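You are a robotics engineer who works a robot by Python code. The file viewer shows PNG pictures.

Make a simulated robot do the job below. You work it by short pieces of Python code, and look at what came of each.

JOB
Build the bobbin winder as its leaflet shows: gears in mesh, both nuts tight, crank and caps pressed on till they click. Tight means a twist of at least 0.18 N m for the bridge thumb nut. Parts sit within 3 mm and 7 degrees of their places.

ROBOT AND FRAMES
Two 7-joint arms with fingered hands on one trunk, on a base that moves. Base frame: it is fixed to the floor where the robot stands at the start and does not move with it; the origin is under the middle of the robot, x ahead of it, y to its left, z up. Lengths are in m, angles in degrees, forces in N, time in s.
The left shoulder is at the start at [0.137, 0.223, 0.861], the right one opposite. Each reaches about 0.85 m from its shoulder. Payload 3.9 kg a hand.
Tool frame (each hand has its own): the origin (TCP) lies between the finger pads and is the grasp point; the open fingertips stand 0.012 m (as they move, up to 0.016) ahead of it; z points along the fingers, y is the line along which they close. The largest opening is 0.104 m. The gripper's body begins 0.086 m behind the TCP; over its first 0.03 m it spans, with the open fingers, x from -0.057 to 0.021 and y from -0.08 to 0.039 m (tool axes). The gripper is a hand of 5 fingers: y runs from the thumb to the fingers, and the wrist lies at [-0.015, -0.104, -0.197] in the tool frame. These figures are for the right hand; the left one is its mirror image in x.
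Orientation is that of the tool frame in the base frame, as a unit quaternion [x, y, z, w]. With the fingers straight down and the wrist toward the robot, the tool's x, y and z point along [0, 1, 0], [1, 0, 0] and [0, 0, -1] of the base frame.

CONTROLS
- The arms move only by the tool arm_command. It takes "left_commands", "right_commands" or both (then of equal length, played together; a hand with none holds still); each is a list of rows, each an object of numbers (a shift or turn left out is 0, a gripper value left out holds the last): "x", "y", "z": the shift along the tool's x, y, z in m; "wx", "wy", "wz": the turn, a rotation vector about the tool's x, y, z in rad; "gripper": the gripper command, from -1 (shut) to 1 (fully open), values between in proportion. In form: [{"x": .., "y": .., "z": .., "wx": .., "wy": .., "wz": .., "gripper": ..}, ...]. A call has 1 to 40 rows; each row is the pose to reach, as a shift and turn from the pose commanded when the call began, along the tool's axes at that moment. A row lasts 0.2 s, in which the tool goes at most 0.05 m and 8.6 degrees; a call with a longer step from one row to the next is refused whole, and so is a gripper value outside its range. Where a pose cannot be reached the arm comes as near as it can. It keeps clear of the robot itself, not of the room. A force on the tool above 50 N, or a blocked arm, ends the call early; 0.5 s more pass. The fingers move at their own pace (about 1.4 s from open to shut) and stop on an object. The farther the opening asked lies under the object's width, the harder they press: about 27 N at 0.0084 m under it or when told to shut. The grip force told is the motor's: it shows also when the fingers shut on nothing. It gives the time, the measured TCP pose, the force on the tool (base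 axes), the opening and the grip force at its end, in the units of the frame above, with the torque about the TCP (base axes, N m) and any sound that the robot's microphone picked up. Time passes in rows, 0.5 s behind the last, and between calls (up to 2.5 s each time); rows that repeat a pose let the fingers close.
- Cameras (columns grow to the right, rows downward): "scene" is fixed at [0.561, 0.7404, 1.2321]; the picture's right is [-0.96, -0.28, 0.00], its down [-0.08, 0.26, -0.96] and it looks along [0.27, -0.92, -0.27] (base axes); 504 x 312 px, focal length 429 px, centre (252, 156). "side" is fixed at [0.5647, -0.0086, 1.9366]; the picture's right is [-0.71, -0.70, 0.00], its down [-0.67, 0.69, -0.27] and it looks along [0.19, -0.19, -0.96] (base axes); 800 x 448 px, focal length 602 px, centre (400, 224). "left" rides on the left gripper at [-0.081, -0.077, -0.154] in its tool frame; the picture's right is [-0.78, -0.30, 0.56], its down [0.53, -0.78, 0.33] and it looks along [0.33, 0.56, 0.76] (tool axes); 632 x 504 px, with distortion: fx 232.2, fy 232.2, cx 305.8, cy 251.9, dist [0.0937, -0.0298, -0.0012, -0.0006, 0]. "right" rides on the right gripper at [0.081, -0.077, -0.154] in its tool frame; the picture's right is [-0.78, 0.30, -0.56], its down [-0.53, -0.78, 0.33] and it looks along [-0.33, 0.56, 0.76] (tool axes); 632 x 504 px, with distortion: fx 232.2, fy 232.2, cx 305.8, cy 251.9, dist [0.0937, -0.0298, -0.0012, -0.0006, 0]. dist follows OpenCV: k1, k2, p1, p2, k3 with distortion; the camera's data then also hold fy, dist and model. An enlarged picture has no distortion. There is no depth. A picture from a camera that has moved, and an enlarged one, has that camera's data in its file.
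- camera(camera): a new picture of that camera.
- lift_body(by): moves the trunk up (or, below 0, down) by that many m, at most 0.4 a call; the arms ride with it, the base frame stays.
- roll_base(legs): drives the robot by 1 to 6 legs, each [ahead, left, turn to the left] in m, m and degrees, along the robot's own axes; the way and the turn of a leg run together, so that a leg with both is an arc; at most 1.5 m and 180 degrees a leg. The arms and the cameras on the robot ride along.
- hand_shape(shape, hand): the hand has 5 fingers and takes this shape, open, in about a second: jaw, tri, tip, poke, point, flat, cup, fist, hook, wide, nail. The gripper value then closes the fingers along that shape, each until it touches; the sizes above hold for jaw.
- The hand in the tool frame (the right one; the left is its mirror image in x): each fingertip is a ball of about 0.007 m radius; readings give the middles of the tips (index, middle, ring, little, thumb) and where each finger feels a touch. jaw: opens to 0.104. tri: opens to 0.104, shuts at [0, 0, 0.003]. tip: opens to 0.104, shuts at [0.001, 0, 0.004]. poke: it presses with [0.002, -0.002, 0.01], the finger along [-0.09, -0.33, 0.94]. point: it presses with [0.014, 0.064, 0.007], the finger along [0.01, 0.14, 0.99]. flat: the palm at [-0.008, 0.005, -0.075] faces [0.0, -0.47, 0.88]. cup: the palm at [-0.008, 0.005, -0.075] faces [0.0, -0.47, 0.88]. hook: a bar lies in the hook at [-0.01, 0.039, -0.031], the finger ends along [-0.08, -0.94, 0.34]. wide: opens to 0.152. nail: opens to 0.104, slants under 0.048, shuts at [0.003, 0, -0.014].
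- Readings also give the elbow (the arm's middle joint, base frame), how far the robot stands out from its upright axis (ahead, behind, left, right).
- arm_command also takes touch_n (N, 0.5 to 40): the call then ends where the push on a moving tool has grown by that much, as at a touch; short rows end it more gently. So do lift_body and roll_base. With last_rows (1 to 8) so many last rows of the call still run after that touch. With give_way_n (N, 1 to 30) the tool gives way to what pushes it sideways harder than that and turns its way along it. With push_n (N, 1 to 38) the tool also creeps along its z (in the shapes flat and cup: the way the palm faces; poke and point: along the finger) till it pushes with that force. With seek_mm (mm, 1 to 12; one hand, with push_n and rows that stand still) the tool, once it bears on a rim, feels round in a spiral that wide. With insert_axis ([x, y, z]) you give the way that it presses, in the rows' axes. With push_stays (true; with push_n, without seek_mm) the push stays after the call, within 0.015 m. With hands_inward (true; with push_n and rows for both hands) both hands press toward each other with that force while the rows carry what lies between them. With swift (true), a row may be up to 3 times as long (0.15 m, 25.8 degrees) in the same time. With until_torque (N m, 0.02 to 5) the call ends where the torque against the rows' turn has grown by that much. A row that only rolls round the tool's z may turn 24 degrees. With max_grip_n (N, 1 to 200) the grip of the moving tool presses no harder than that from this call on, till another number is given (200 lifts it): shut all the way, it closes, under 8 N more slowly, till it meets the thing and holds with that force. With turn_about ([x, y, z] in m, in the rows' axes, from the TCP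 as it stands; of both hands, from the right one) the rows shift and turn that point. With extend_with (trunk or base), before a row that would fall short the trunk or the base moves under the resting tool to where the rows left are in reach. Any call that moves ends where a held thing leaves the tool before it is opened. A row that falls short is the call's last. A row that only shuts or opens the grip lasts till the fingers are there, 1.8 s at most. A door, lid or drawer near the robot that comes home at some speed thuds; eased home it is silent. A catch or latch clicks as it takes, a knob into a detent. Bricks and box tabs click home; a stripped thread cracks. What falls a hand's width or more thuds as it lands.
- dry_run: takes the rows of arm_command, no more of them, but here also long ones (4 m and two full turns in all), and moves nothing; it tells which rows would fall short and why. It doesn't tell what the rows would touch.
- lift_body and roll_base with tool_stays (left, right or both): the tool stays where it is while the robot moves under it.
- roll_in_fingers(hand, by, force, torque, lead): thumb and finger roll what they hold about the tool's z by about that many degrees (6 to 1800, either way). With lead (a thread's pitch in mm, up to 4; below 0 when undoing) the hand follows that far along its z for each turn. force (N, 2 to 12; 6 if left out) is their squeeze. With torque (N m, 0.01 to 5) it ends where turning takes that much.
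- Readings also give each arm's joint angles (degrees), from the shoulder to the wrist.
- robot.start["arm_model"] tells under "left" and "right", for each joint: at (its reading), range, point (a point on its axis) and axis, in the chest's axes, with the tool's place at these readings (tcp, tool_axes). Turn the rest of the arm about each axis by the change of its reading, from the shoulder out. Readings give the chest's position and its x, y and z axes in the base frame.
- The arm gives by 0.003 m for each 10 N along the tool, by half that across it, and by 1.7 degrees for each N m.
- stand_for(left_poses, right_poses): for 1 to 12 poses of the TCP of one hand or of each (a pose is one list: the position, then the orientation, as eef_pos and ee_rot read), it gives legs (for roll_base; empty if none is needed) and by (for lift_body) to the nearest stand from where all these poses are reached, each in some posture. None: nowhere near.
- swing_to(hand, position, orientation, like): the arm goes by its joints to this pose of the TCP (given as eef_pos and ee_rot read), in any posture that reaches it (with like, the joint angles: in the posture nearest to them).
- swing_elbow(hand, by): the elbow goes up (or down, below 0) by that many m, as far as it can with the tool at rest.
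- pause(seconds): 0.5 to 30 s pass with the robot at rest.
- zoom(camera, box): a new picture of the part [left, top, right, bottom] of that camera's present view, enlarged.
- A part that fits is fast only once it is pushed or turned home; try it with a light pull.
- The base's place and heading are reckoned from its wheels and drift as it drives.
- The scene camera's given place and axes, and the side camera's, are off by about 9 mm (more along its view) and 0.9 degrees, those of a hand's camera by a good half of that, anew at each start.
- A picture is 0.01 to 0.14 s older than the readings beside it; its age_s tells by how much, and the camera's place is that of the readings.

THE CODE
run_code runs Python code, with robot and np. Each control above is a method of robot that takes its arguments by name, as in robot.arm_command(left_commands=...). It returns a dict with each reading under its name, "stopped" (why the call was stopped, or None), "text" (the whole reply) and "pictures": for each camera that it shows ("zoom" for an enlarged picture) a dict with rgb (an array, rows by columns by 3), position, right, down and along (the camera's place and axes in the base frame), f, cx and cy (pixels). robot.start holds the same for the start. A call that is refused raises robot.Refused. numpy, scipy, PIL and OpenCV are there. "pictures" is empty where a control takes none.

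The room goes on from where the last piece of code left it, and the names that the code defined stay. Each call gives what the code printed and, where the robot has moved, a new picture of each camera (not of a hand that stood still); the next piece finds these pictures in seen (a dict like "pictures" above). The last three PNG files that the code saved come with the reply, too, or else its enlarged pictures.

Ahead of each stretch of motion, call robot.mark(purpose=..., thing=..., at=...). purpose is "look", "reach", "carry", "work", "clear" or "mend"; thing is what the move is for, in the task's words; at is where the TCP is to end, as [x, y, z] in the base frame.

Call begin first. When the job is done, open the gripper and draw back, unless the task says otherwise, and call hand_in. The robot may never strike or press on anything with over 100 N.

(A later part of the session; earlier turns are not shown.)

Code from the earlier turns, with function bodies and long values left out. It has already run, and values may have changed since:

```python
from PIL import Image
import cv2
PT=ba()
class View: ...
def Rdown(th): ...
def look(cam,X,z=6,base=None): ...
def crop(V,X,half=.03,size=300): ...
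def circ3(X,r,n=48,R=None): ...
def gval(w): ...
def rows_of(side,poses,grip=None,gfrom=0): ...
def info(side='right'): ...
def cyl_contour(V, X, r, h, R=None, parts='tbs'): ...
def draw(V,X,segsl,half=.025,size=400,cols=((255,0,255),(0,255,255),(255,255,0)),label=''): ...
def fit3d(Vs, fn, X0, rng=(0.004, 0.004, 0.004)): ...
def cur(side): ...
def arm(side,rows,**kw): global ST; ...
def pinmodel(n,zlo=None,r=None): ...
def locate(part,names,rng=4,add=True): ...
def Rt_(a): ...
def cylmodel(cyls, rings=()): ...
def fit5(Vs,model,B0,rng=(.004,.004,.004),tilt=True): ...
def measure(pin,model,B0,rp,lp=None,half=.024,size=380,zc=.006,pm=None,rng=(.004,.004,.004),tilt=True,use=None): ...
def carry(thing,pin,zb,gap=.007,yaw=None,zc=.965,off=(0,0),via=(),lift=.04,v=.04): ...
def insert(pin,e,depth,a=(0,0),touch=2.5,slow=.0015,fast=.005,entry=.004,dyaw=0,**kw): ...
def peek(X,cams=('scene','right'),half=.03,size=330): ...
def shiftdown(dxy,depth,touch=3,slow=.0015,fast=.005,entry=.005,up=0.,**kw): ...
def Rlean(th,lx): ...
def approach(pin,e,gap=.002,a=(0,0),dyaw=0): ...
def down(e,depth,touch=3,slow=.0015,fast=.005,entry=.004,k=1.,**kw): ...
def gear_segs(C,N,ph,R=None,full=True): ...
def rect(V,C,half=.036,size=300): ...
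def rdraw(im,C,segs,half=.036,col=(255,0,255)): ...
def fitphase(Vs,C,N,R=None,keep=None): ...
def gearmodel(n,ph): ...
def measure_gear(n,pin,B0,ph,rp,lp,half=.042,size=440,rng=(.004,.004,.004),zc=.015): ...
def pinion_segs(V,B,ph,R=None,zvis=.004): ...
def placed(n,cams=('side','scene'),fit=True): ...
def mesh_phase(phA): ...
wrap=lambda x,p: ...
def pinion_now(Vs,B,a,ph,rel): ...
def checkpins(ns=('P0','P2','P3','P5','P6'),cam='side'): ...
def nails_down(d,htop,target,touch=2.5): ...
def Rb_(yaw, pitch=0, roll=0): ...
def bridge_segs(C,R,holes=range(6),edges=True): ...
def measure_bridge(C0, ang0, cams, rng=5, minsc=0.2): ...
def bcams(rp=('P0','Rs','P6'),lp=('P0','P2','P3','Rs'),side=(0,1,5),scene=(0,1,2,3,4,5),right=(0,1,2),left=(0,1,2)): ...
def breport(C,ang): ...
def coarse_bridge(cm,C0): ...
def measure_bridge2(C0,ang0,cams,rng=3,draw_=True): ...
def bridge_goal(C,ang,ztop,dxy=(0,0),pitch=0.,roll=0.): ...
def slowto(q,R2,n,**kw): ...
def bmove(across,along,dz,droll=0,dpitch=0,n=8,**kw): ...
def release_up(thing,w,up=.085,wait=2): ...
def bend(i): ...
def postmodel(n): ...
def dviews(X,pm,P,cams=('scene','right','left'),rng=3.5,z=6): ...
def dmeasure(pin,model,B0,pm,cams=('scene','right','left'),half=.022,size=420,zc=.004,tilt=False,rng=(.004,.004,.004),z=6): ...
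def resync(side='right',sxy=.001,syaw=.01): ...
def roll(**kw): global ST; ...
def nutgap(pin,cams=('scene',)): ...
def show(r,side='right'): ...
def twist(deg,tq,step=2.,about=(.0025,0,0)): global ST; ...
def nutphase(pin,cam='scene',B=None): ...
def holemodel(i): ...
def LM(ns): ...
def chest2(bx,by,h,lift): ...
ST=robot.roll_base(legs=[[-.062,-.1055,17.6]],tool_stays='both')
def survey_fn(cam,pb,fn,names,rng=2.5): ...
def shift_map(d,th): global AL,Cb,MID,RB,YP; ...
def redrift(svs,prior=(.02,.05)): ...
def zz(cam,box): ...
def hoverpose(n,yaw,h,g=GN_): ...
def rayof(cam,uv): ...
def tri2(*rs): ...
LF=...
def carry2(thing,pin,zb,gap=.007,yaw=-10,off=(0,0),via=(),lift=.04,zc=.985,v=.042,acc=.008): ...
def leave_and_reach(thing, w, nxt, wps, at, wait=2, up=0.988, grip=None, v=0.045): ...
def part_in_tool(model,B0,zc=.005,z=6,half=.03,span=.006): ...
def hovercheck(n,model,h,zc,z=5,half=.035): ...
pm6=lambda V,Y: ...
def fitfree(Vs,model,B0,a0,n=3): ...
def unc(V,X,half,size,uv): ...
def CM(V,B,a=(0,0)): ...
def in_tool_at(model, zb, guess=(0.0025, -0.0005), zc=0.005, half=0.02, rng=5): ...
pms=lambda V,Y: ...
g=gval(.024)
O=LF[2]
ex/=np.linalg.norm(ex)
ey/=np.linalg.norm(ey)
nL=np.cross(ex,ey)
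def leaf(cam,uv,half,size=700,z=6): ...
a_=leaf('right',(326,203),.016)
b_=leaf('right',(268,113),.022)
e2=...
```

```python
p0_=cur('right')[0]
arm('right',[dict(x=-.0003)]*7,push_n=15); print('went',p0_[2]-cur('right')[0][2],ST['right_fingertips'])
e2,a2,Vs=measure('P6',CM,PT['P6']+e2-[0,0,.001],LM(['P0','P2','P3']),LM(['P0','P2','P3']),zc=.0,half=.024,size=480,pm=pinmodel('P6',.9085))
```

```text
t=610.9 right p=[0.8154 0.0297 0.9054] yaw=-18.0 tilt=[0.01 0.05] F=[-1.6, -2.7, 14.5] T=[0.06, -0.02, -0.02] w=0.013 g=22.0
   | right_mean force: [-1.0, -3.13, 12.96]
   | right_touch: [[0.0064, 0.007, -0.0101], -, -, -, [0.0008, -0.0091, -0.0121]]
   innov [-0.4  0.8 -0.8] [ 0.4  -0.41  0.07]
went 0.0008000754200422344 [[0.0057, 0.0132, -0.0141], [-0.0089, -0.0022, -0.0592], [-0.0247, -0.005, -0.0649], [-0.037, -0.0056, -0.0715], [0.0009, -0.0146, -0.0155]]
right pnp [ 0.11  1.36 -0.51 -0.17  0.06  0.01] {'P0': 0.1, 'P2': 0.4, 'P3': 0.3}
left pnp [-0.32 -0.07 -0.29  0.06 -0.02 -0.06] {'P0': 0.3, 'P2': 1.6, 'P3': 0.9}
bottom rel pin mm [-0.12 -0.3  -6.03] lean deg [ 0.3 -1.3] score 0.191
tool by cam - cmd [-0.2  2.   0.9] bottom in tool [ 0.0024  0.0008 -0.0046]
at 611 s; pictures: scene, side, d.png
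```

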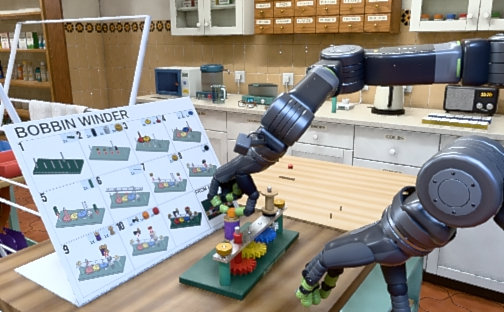

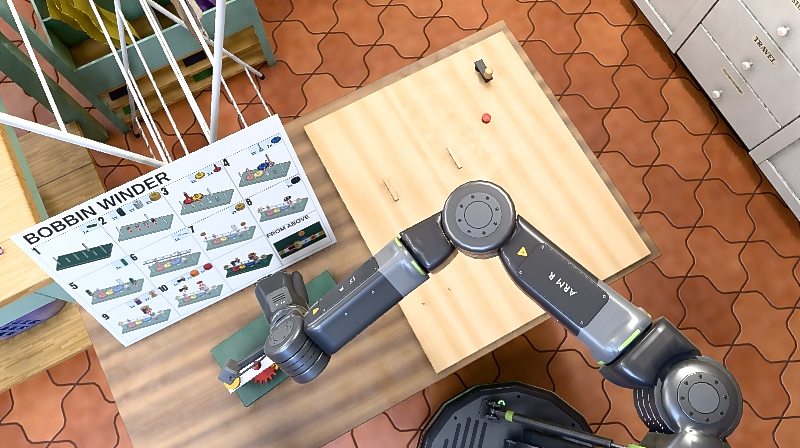

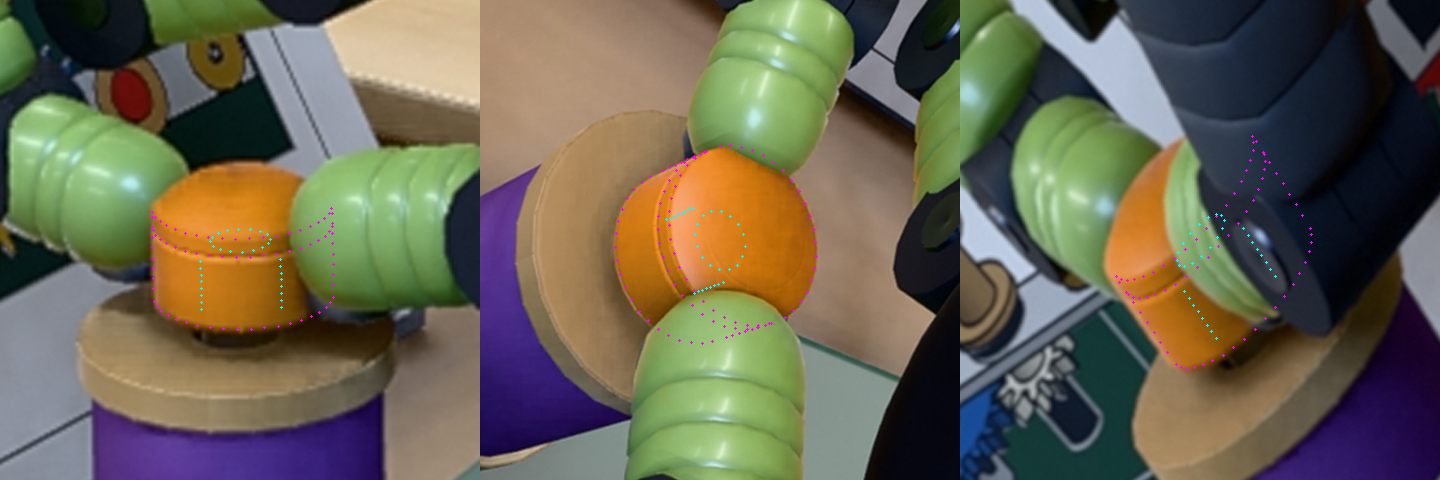

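```python
p0_=cur('right')[0]
arm('right',[dict(x=-.0002)]*6,push_n=25,max_grip_n=27); print('went',p0_[2]-cur('right')[0][2],ST['right_fingertips'])
e2,a2,Vs=measure('P6',CM,PT['P6']+e2-[0,0,.001],LM(['P0','P2','P3']),LM(['P0','P2','P3']),zc=.0,half=.024,size=480,pm=pinmodel('P6',.9085))
```

```text
t=612.3 right p=[0.8153 0.0299 0.9041] yaw=-18.0 tilt=[0.05 0.08] F=[-1.7, -3.3, 24.9] T=[0.1, -0.04, -0.01] w=0.0146 g=27.4
   | right_mean force: [-1.96, -3.11, 22.86]
   | right_touch: [[0.0026, 0.0084, -0.0103], -, -, -, [0.0013, -0.0085, -0.0113]]
   innov [-0.5  1.4 -1.3] [ 0.74 -0.69  0.06]
went 0.001294185524991831 [[0.003, 0.0142, -0.0157], [-0.0089, -0.0022, -0.0592], [-0.0247, -0.0039, -0.0648], [-0.037, -0.0056, -0.0715], [0.0009, -0.0138, -0.017]]
right pnp [ 0.21  1.27 -0.86 -0.26  0.04  0.05] {'P0': 0.3, 'P2': 0.7, 'P3': 0.3}
left pnp [ 0.3  -0.07  0.02  0.01  0.07 -0.01] {'P0': 0.3, 'P2': 1.3, 'P3': 0.8}
bottom rel pin mm [-0.58  0.27 -5.41] lean deg [1.  0.7] score 0.192
tool by cam - cmd [-0.3  2.6  0.3] bottom in tool [ 0.0022  0.0007 -0.007 ]
at 612 s; pictures: scene, side, d.png
```

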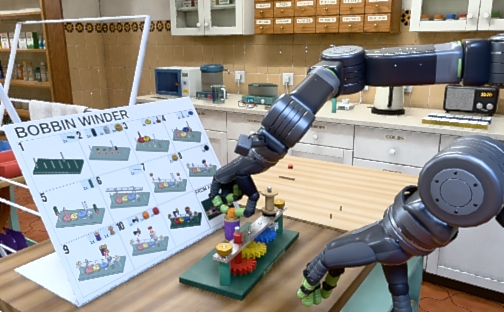

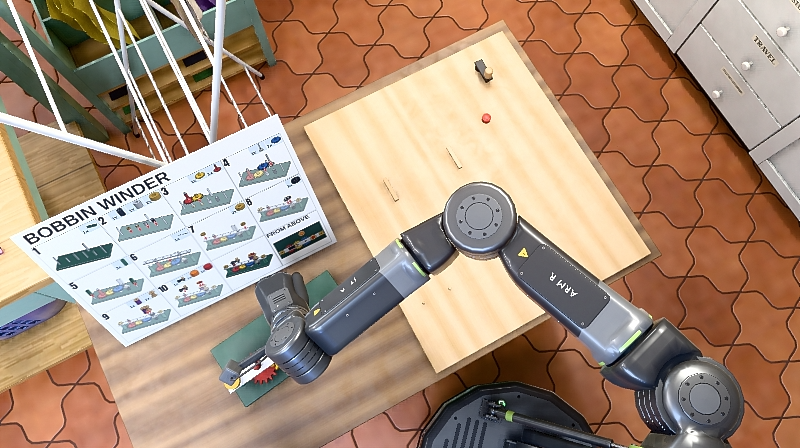

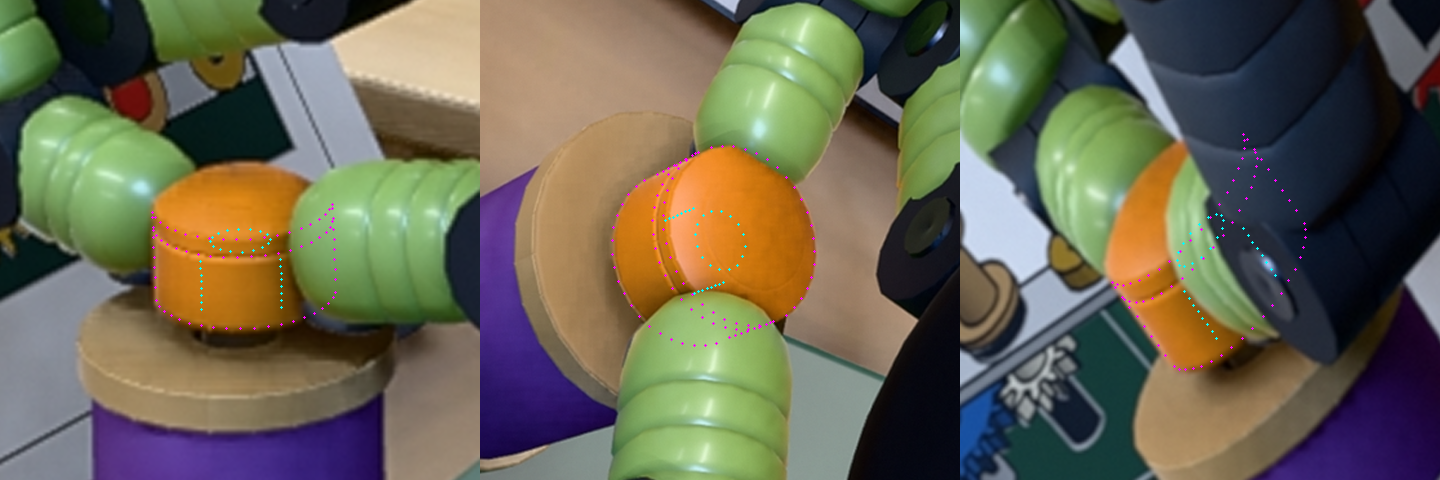

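```python
ST=robot.pause(seconds=.5); print(ST['right_force'],ST.get('right_mean force')); resync()
p0_=cur('right')[0]
arm('right',[dict(z=-z) for z in (.0008,.0016,.0024,.0032,.004)],touch_n=5,max_grip_n=22); print('rose',cur('right')[0][2]-p0_[2],ST['right_fingertips'])
e2,a2,Vs=measure('P6',CM,PT['P6']+[0,0,-.005],LM(['P0','P2','P3']),LM(['P0','P2','P3']),zc=.0,half=.024,size=480,pm=pinmodel('P6',.9085))
```

```text
[-2.7, -2.9, 24.2] [-2.92, -2.9, 25.02]
t=614.0 right p=[0.815  0.0307 0.9054] yaw=-17.9 tilt=[0.11 0.14] F=[-2.7, -2.5, 17.0] T=[0.05, 0.0, 0.05] w=0.0146 g=21.9
   | right_touch: [[0.0009, 0.0072, -0.0099], -, -, -, [0.001, -0.0075, -0.0116]]
   innov [-0.3  0.8 -5.5] [ 0.38 -0.4   0.17]
rose 0.0012547913886014062 [[0.003, 0.0142, -0.0157], [-0.0089, -0.0022, -0.0592], [-0.0247, -0.0039, -0.0648], [-0.037, -0.0056, -0.0715], [0.0009, -0.0138, -0.017]]
right pnp [-0.25 -0.84 -0.19 -0.02  0.03  0.02] {'P0': 0.4, 'P2': 3.7, 'P3': 0.9}
left pnp [ 0.6  -0.33  0.62 -0.03  0.07  0.17] {'P0': 0.5, 'P2': 0.8, 'P3': 0.2}
bottom rel pin mm [-0.25  0.34 -5.43] lean deg [-0.6  0.2] score 0.197
tool by cam - cmd [ 0.   1.9 -1.5] bottom in tool [ 0.0021  0.001  -0.0077]
at 614 s; pictures: scene, side, d.png
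```

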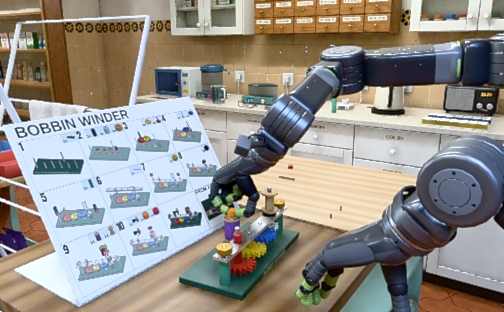

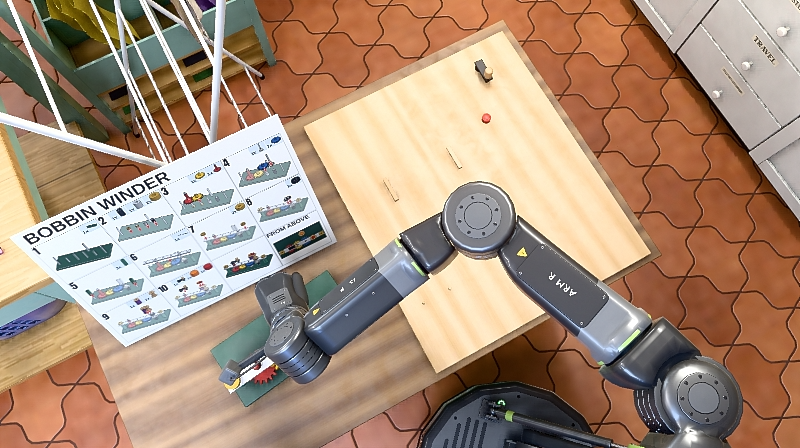

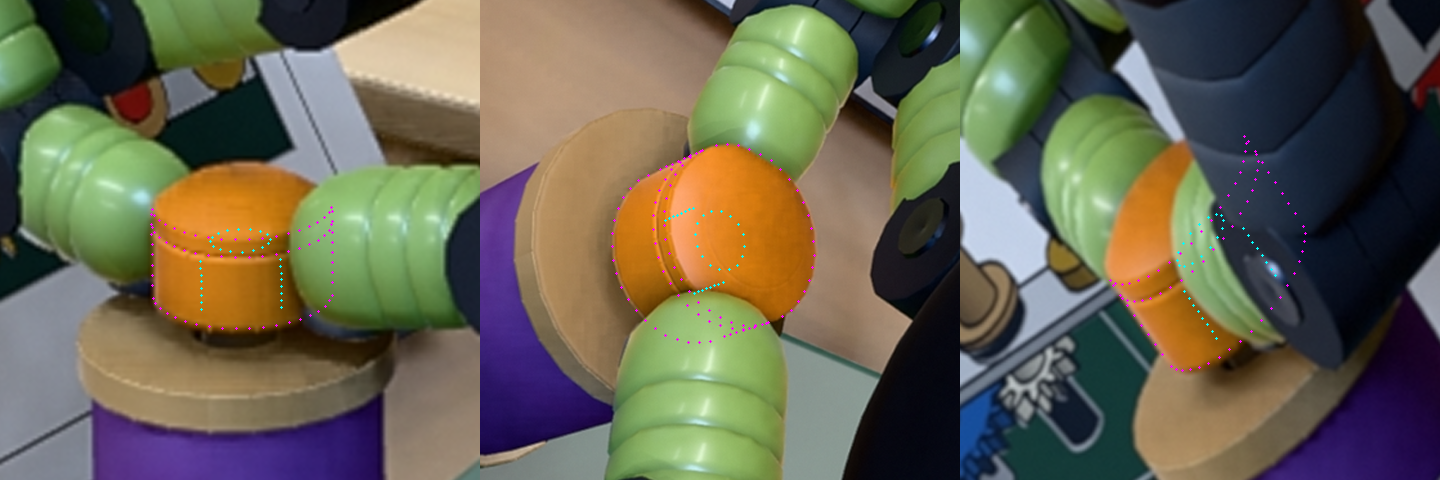

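```python
arm('right',[dict()]*7,push_n=4,insert_axis=[0,0,-1]); print(ST['right_fingertips'])
e2,a2,Vs=measure('P6',CM,PT['P6']+[0,0,-.004],LM(['P0','P2','P3']),LM(['P0','P2','P3']),zc=.0,half=.024,size=480,pm=pinmodel('P6',.9085),rng=(.003,.003,.007))
```

```text
t=615.6 right p=[0.8147 0.0306 0.9088] yaw=-17.9 tilt=[0.1  0.14] F=[-1.2, -0.8, -4.8] T=[-0.01, 0.0, 0.01] w=0.0103 g=22.1
   | right_mean force: [-0.95, -0.43, -0.79]
   | right_touch: [[0.0036, 0.0086, -0.0116], -, -, -, [0.0012, -0.0097, -0.0104]]
   innov [-1.2 -0.6  3.4] [ 0.05  0.25 -0.06]
[[0.0033, 0.0122, -0.0133], [-0.0089, -0.0022, -0.0592], [-0.0246, -0.0048, -0.0663], [-0.037, -0.0056, -0.0715], [0.0006, -0.0144, -0.0154]]
right pnp [ 0.44  0.4  -1.14 -0.13  0.04 -0.  ] {'P0': 0.4, 'P2': 1.4, 'P3': 0.6}
left pnp [ 0.06 -1.18  0.65  0.05 -0.01  0.05] {'P0': 0.7, 'P2': 1.2, 'P3': 0.7}
bottom rel pin mm [-0.04 -0.28 -6.15] lean deg [-0.2 -1.5] score 0.19
tool by cam - cmd [0.7 0.8 0.1] bottom in tool [ 0.0026  0.0006 -0.0019]
at 616 s; pictures: scene, right, side, d.png
```

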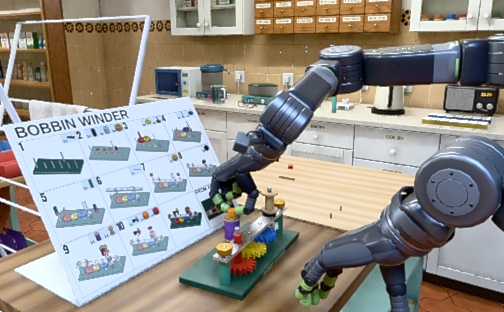

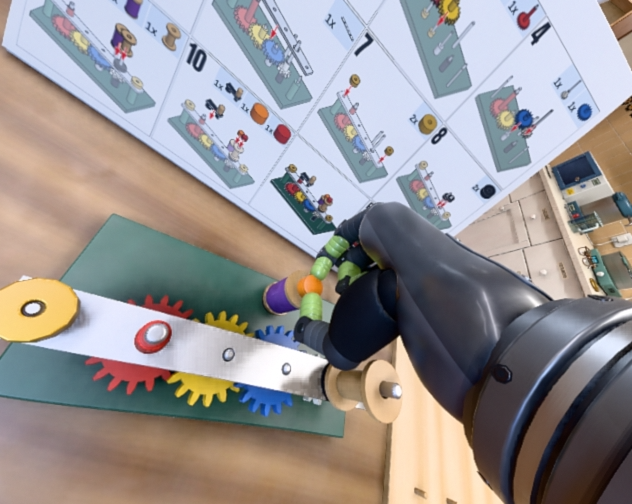

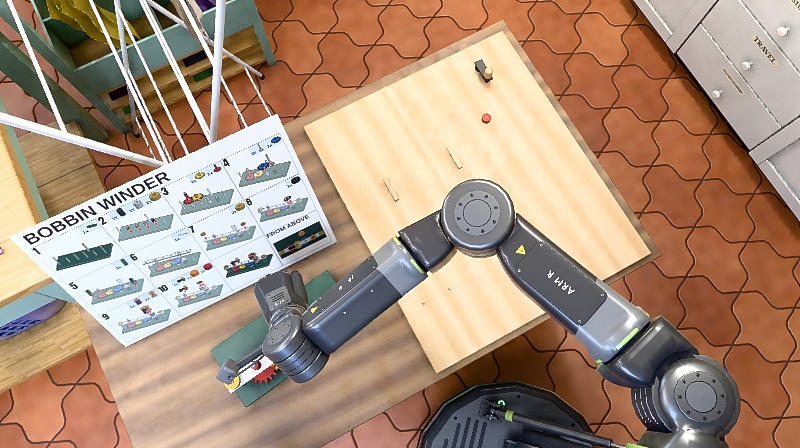

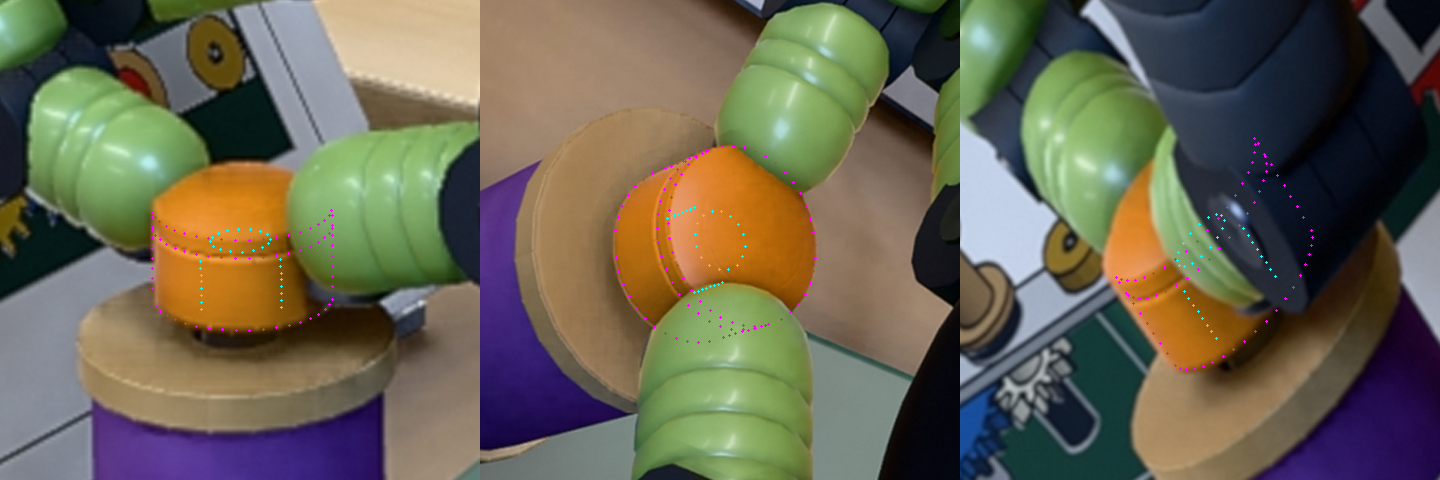

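```python
resync()
T=hoverpose('rcap',-20,.012,np.array([.0028,-.0008]))
leave_and_reach('orange cap',.028,'red cap',[([.812,-.12,.98],Rdown(-19)),(T+[0,.02,.05],Rdown(-20)),(T,None)],T-[0,0,.028],up=.98,grip=.031)
b,ims=hovercheck('rcap',CM,.0095,.005,z=6,half=.02)
d,pt,Rt,sv=locate('rcap',['rcap'])
V=look('scene',PT['P6']); V2=look('side',PT['P6'])
Bo,sc=fit3d([V,V2],CM,PT['P6']-[0,0,.0058],(.001,.001,.002)); Bs,sc2=fit3d([V,V2],cylmodel([(.016,-.004,0,'tb')]),np.r_[PT['P6'][:2],.9072],(.001,.001,.002)); print('cap',(Bo-PT['P6'])*1000,'spool top',(Bs-PT['P6'])*1000,'gap',Bo[2]-Bs[2])
ims.append(draw(V,PT['P6']-[0,0,.004],[CM(V,Bo)],.02,420))
Image.fromarray(np.hstack(ims)).save('d.png')
```

```text
t=619.2 right p=[0.8147 0.0294 0.9798] yaw=-18.0 tilt=[0.07 0.16] F=[0.0, 0.2, -0.4] T=[0.01, -0.01, -0.02] w=0.0278 g=0.0
   innov [ 1.4 -2.6 -0.4] [ 0.11  0.13 -0.01]
t=623.8 right p=[ 0.8172 -0.5069  0.8695] yaw=-19.9 tilt=[-0.01 -0.04] F=[-0.7, -0.1, 0.1] T=[0.0, 0.0, -0.01] w=0.0297 g=0.0
   innov [0.2 2.9 2.2] [-0.07  0.09  0.46]
tips [[0.0014, 0.0226, -0.0126], [-0.0087, -0.0042, -0.0471], [-0.0251, -0.0069, -0.0569], [-0.037, -0.0076, -0.0616], [0.002, -0.023, -0.0146]] 
q [86.9, 101.1, -107.4, 91.2, 56.8, -42.6, 58.5] elbow [0.4417, -0.5531, 1.1876] chest [0.182, -0.0728, 1.187]
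bottom in tool [0.0011 0.0026 0.0251] depth step 1 score 0.262
pnp [-0.12  0.04 -0.01 -0.01 -0.02  0.  ] {'rcap': 0.0}
tool by cam [ 0.8162 -0.5042  0.8712] [-0.18 -0.  ] minus cmd mm [-1.   2.7  1.7] | part in tool [0.0015 0.0021 0.0147]
cap [-0.15  0.15 -5.65] spool top [ 0.5     0.35   -9.7359] gap 0.004085893996810919
at 624 s; pictures: scene, right, side, d.png
```

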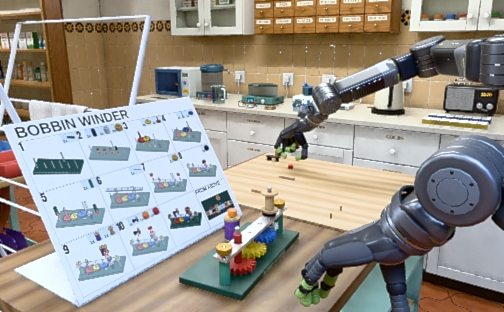

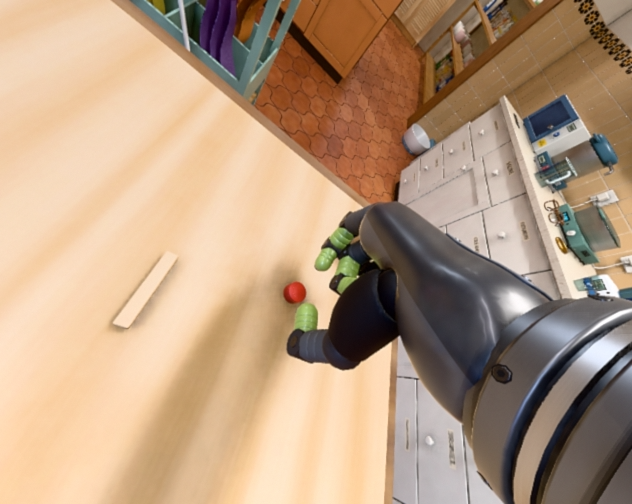

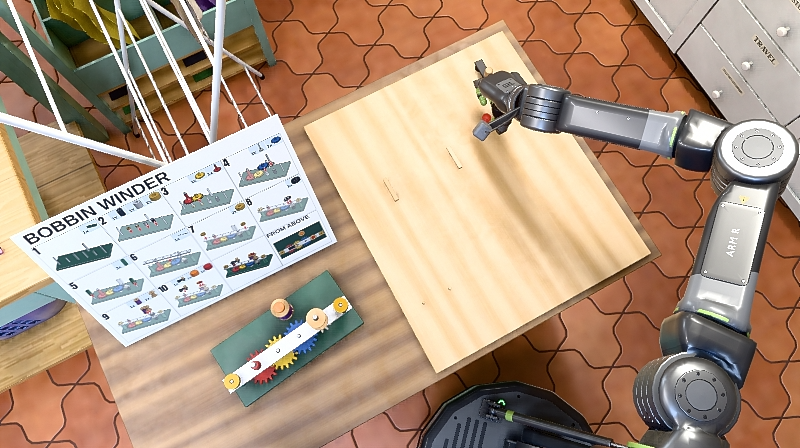

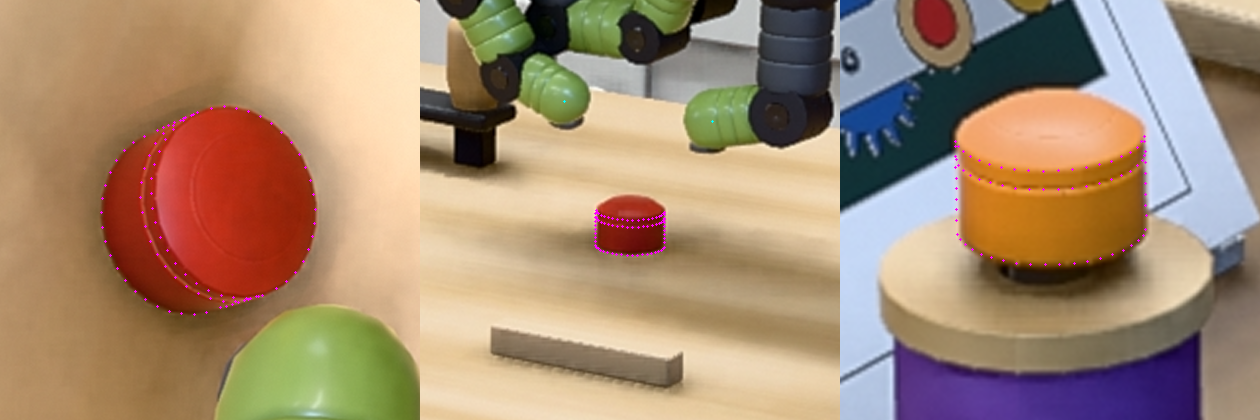

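```python
print(cur('right')[0],ST['time'])
nails_down(np.array([.0013,.0023,.0245-.0095]),.0095,(.0017,-.0003),touch=2); info()
b,im=in_tool_at(CM,-.0062,half=.028)
Image.fromarray(np.hstack([im,crop(look('scene',PT['rcap']),PT['rcap'],.035,480)[0],crop(look('side',PT['rcap']),PT['rcap'],.035,480)[0]])).save('d.png')
```

```text
[ 0.8172 -0.5069  0.8695] 623.8
t=626.4 right p=[ 0.8195 -0.5082  0.8421] yaw=-19.9 tilt=[-0.01 -0.04] F=[0.1, -0.2, 0.4] T=[0.01, -0.03, 0.01] w=0.0312 g=0.0
   | stopped in row 11 (right hand): the force on the tool changed by as much as was asked
   innov [-0.1 -0.5 -0.1] [-0.12  0.02  0.14]
tips [[0.0022, 0.0232, -0.014], [-0.0087, -0.0042, -0.0471], [-0.0251, -0.0069, -0.0569], [-0.037, -0.0076, -0.0616], [0.002, -0.023, -0.0146]] 
q [84.3, 98.4, -111.0, 88.1, 54.7, -37.2, 63.0] elbow [0.4572, -0.5487, 1.1818] chest [0.182, -0.0728, 1.187]
bottom in tool [ 0.0035 -0.0009 -0.0062] 0.244
at 626 s; pictures: scene, right, side, d.png
```

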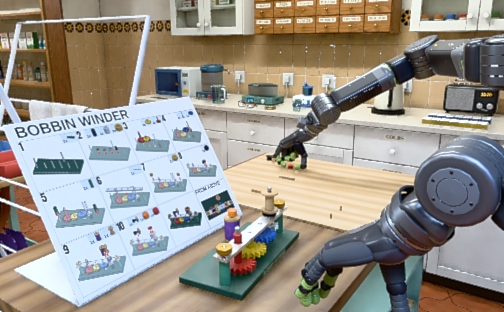

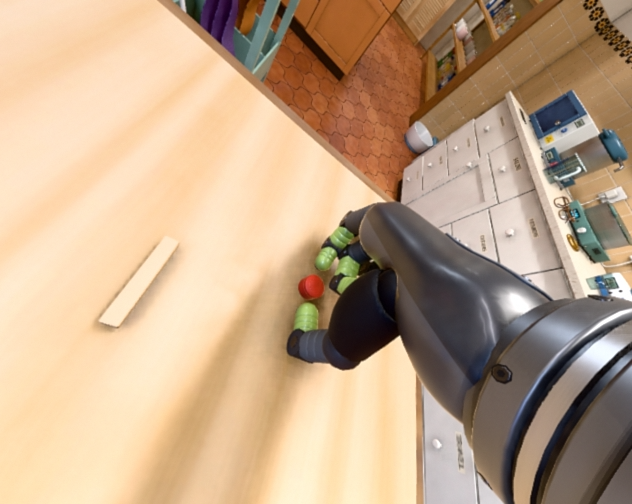

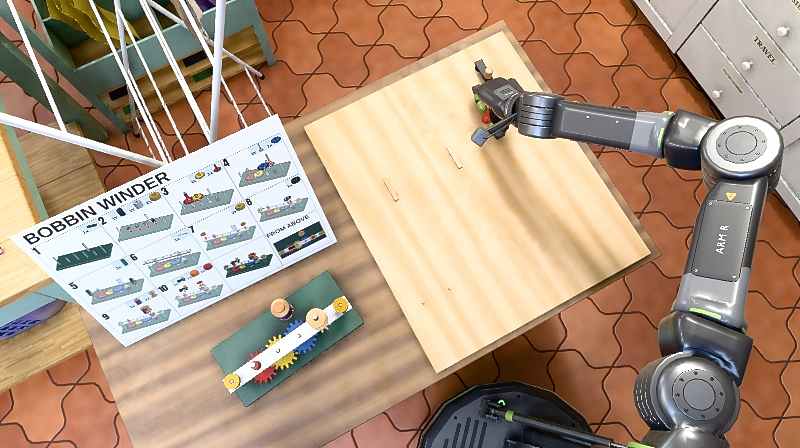

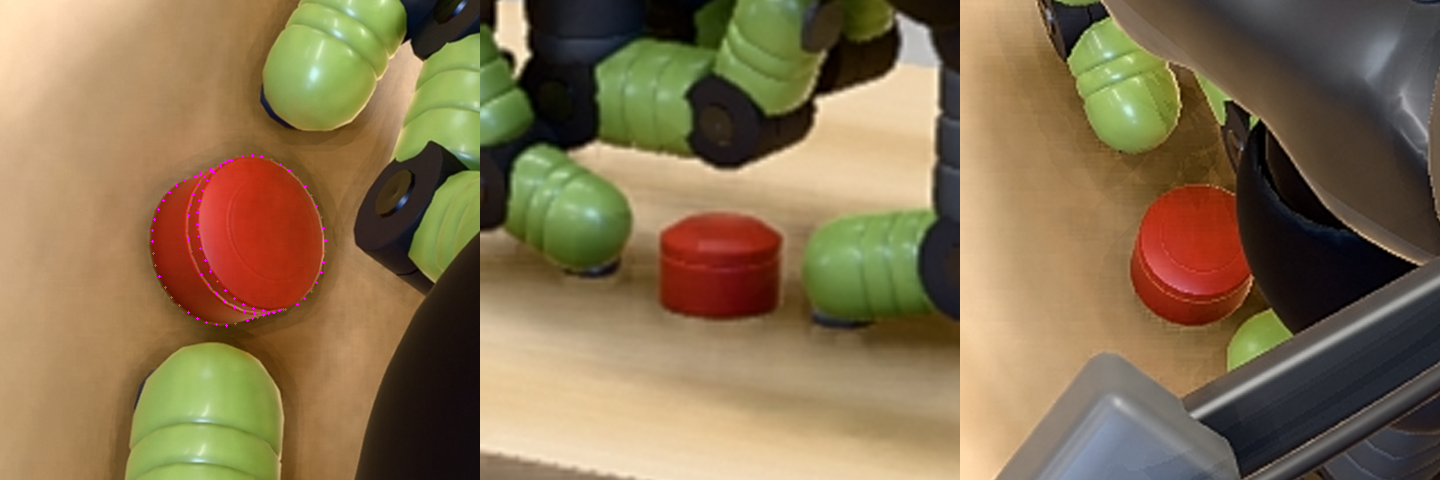

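```python
arm('right',[dict(x=.0006,gripper=-1)]*4,max_grip_n=6,push_n=1.5); info()
b,im=in_tool_at(CM,-.0062,half=.028)
Image.fromarray(np.hstack([im,crop(look('scene',PT['rcap']),PT['rcap'],.035,480)[0],crop(look('side',PT['rcap']),PT['rcap'],.035,480)[0]])).save('d.png')
```

```text
t=629.1 right p=[ 0.8195 -0.5083  0.8418] yaw=-19.9 tilt=[-0.01 -0.05] F=[-0.3, 0.2, 2.2] T=[0.03, -0.01, 0.0] w=0.0127 g=5.8
   | right_mean force: [-0.06, -0.45, 1.9]
   | right_touch: [[0.005, 0.0103, -0.0107], -, -, -, [0.0043, -0.0084, -0.0138]]
   innov [-0.1 -0.1 -0.3] [-0.12  0.02  0.13]
tips [[0.0034, 0.0128, -0.0139], [-0.0086, -0.0031, -0.0577], [-0.025, -0.0052, -0.0646], [-0.0372, -0.0062, -0.0707], [0.0032, -0.014, -0.0147]] 
q [84.3, 98.3, -111.1, 88.1, 54.5, -37.0, 63.2] elbow [0.4572, -0.5487, 1.1818] chest [0.1818, -0.0726, 1.187]
bottom in tool [ 0.0044  0.0006 -0.0062] 0.194
at 629 s; pictures: scene, right, side, d.png
```

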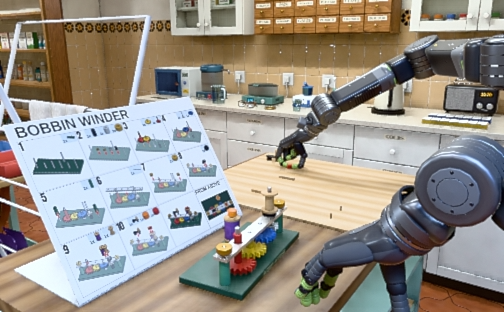

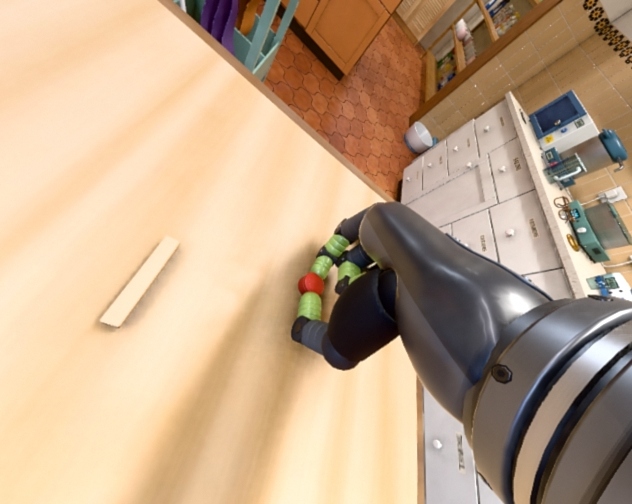

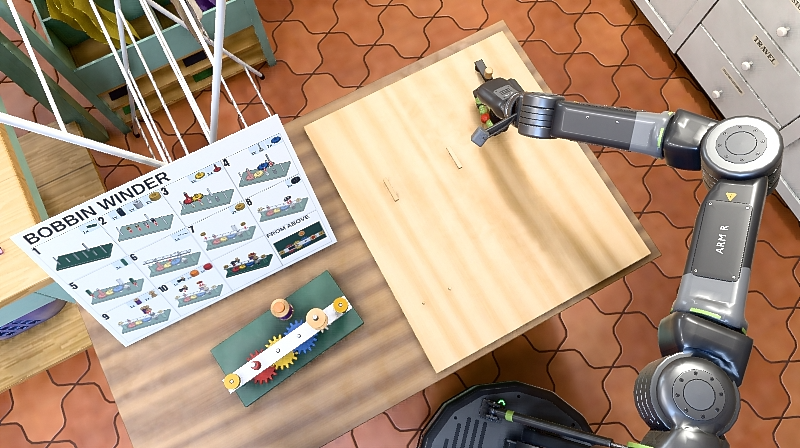

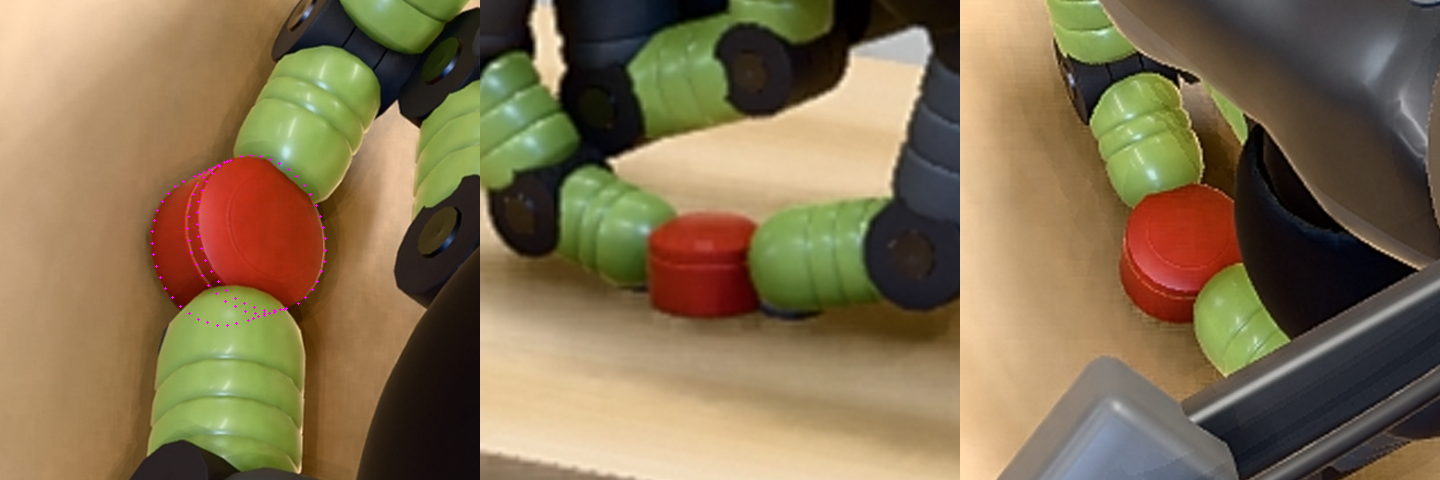

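```python
def tipmodel(V,Y): return [circ3(Y,.0026,16)]+(cyl_contour(V,Y-[0,0,.0017],.004,.007,parts='s') if V.cam!='side' else [circ3(Y-[0,0,.0012],.004,20)])
rowsim=[]
for n in ('W','Rs'):
    Vs=[look('scene',PT[n]),look('side',PT[n])]; X,sc=fit3d(Vs,tipmodel,PT[n],(.002,.002,.001)); print(n,((X-PT[n])*1000).round(2),round(float(sc),3))
    rowsim+=[draw(V,X,[tipmodel(V,X)],half=.014,size=340) for V in Vs]; globals()['new'+n]=X
Image.fromarray(np.hstack(rowsim)).save('a.png')
if np.linalg.norm(newW-PT['W'])<.0016: PT['W']=newW
resync()
B0=carry2('red cap','W',-.0055,yaw=-5,off=(.0046,.0006),via=[([.775,-.15,.99],Rdown(-9))],lift=.04,zc=.99,acc=.008)
if not ST['stopped']:
    e,a,Vs=measure('W',CM,B0,LM(['P0','P2','P3']),None,zc=.008,half=.024,size=520,rng=(.006,.006,.004),pm=pinmodel('W',.954))
```

```text
W [-0.5   1.   -0.15] 0.27
Rs [ 0.85 -0.2   0.15] 0.264
t=634.2 right p=[ 0.7507 -0.0027  0.9632] yaw=-5.1 tilt=[ 0.01 -0.02] F=[-0.5, 0.0, -0.1] T=[0.02, 0.01, -0.02] w=0.0122 g=6.1
   | right_touch: [[0.0049, 0.0078, -0.0123], -, -, -, [0.0033, -0.0091, -0.0139]]
   innov [ 0.8  0.5 -1.3] [-0.17 -0.15 -0.27]
q [91.4, 43.4, -95.0, 108.7, 51.5, -92.0, 100.4] elbow [0.6413, -0.3099, 1.186] tips [0.0034, 0.0128, -0.0139] [0.0018, -0.0154, -0.0147]
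right pnp [ 0.11  0.61 -1.4  -0.08 -0.03 -0.02] {'P0': 0.1, 'P2': 0.7, 'P3': 0.6}
bottom rel pin mm [-1.08 -0.46  5.63] lean deg [ 3.1 -0.3] score 0.254
tool by cam - cmd [ 0.2  0.6 -0.9] bottom in tool [ 0.0043  0.0002 -0.0058]
at 634 s; pictures: scene, right, side, a.png, d.png
```

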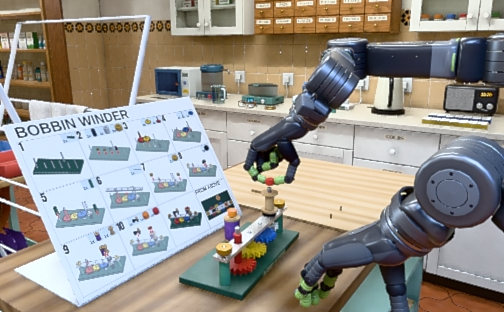

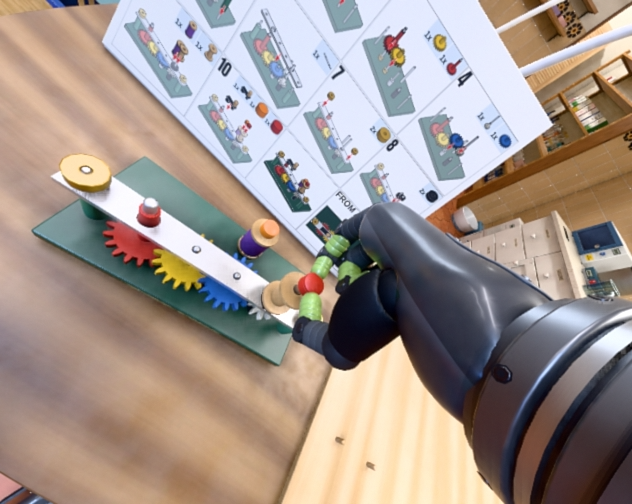

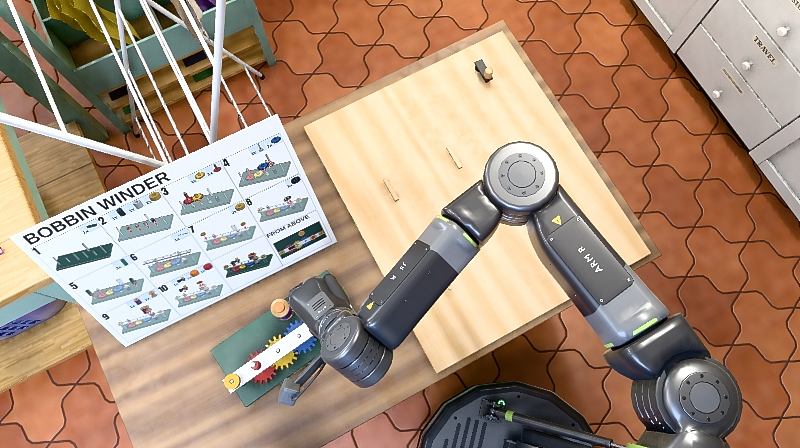

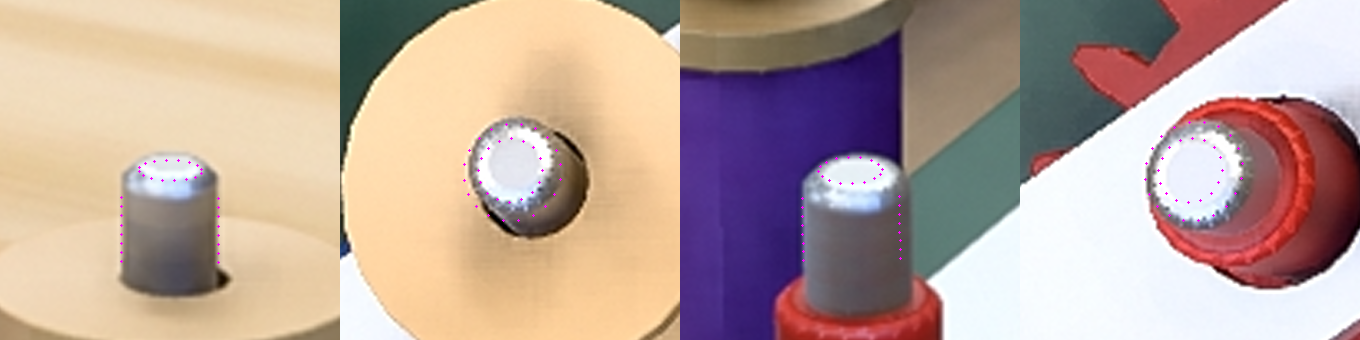

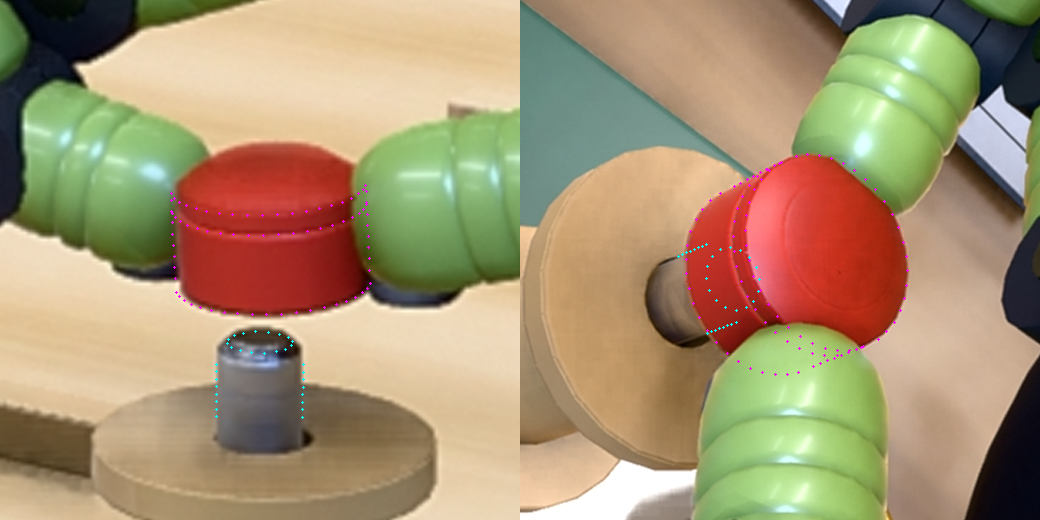

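```python
PT['W']=PT['W']+[.00015,-.0003,.0002]; e=e-[.00015,-.0003,.0002]
B0=approach('W',e,gap=.002,a=a*.75)
e,a,Vs=measure('W',CM,B0,LM(['P0','P2','P3']),None,zc=.005,half=.024,size=520,pm=pinmodel('W',.954))
```

```text
t=634.9 right p=[ 0.7523 -0.0025  0.9594] yaw=-5.1 tilt=[ 2.34 -0.29] F=[-0.7, -0.2, -0.2] T=[0.02, 0.02, 0.0] w=0.0122 g=6.1
   | right_touch: [[0.0037, 0.008, -0.012], -, -, -, [0.004, -0.0089, -0.0145]]
   innov [ 0.1  0.3 -1.2] [-0.07  0.   -0.25]
right pnp [ 0.08  1.28 -1.04 -0.06 -0.06 -0.07] {'P0': 0.2, 'P2': 0.4, 'P3': 0.2}
bottom rel pin mm [0.27 1.2  2.89] lean deg [ 1.  -0.6] score 0.242
tool by cam - cmd [0.3 1.7 0.4] bottom in tool [ 0.0044  0.0003 -0.0058]
at 635 s; pictures: scene, side, d.png
```

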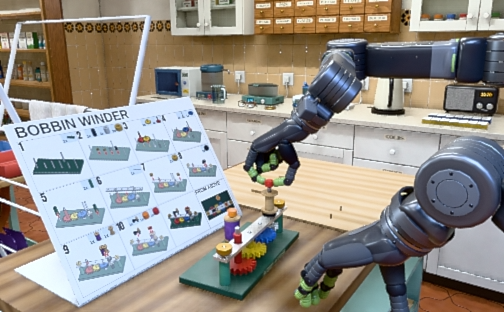

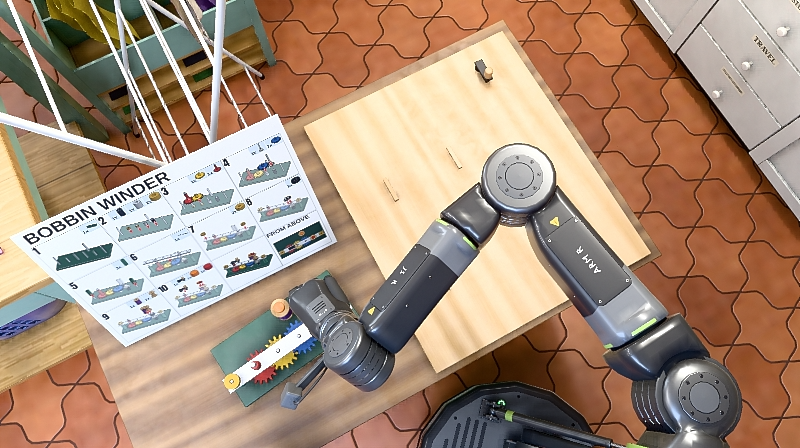

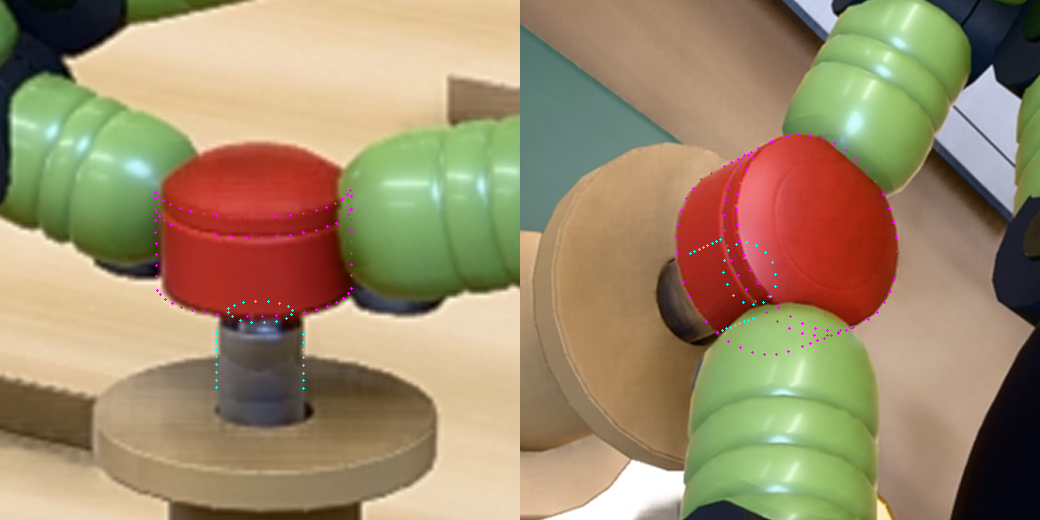

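```python
p,R=cur('right'); zs=[.0006,.0016,.0026,.0036,.0046,.0056,.0068,.008,.0092,.0104,.0116]
arm('right',rows_of('right',[(p+[0,-.0005,-z],R) for z in zs]),touch_n=3); dz=p[2]-cur('right')[0][2]-e[2]; print('depth',dz)
e2,a2,Vs=measure('W',CM,PT['W']-[0,0,min(dz,.006)],LM(['P0','P2','P3']),None,zc=.001,half=.024,size=520,pm=pinmodel('W',.954))
```

```text
t=637.8 right p=[ 0.7525 -0.0029  0.9491] yaw=-5.2 tilt=[ 2.34 -0.29] F=[-0.3, 0.0, 0.2] T=[-0.01, 0.03, 0.0] w=0.0122 g=6.5
   | right_touch: [[0.004, 0.0076, -0.0143], -, -, -, [0.0027, -0.0086, -0.0156]]
   | stopped in row 11 (right hand): the force on the tool changed by as much as was asked
   innov [ 0.4  0.6 -0. ] [-0.06  0.   -0.21]
depth 0.0074012169314050524
right pnp [-0.91 -0.24 -1.08 -0.04 -0.11  0.06] {'P0': 0.3, 'P2': 1.9, 'P3': 0.7}
bottom rel pin mm [ 0.25  0.07 -5.89] lean deg [-0.4 -0.7] score 0.234
tool by cam - cmd [0.2 0.3 0.5] bottom in tool [ 0.005   0.0002 -0.0072]
at 638 s; pictures: scene, right, side, d.png
```

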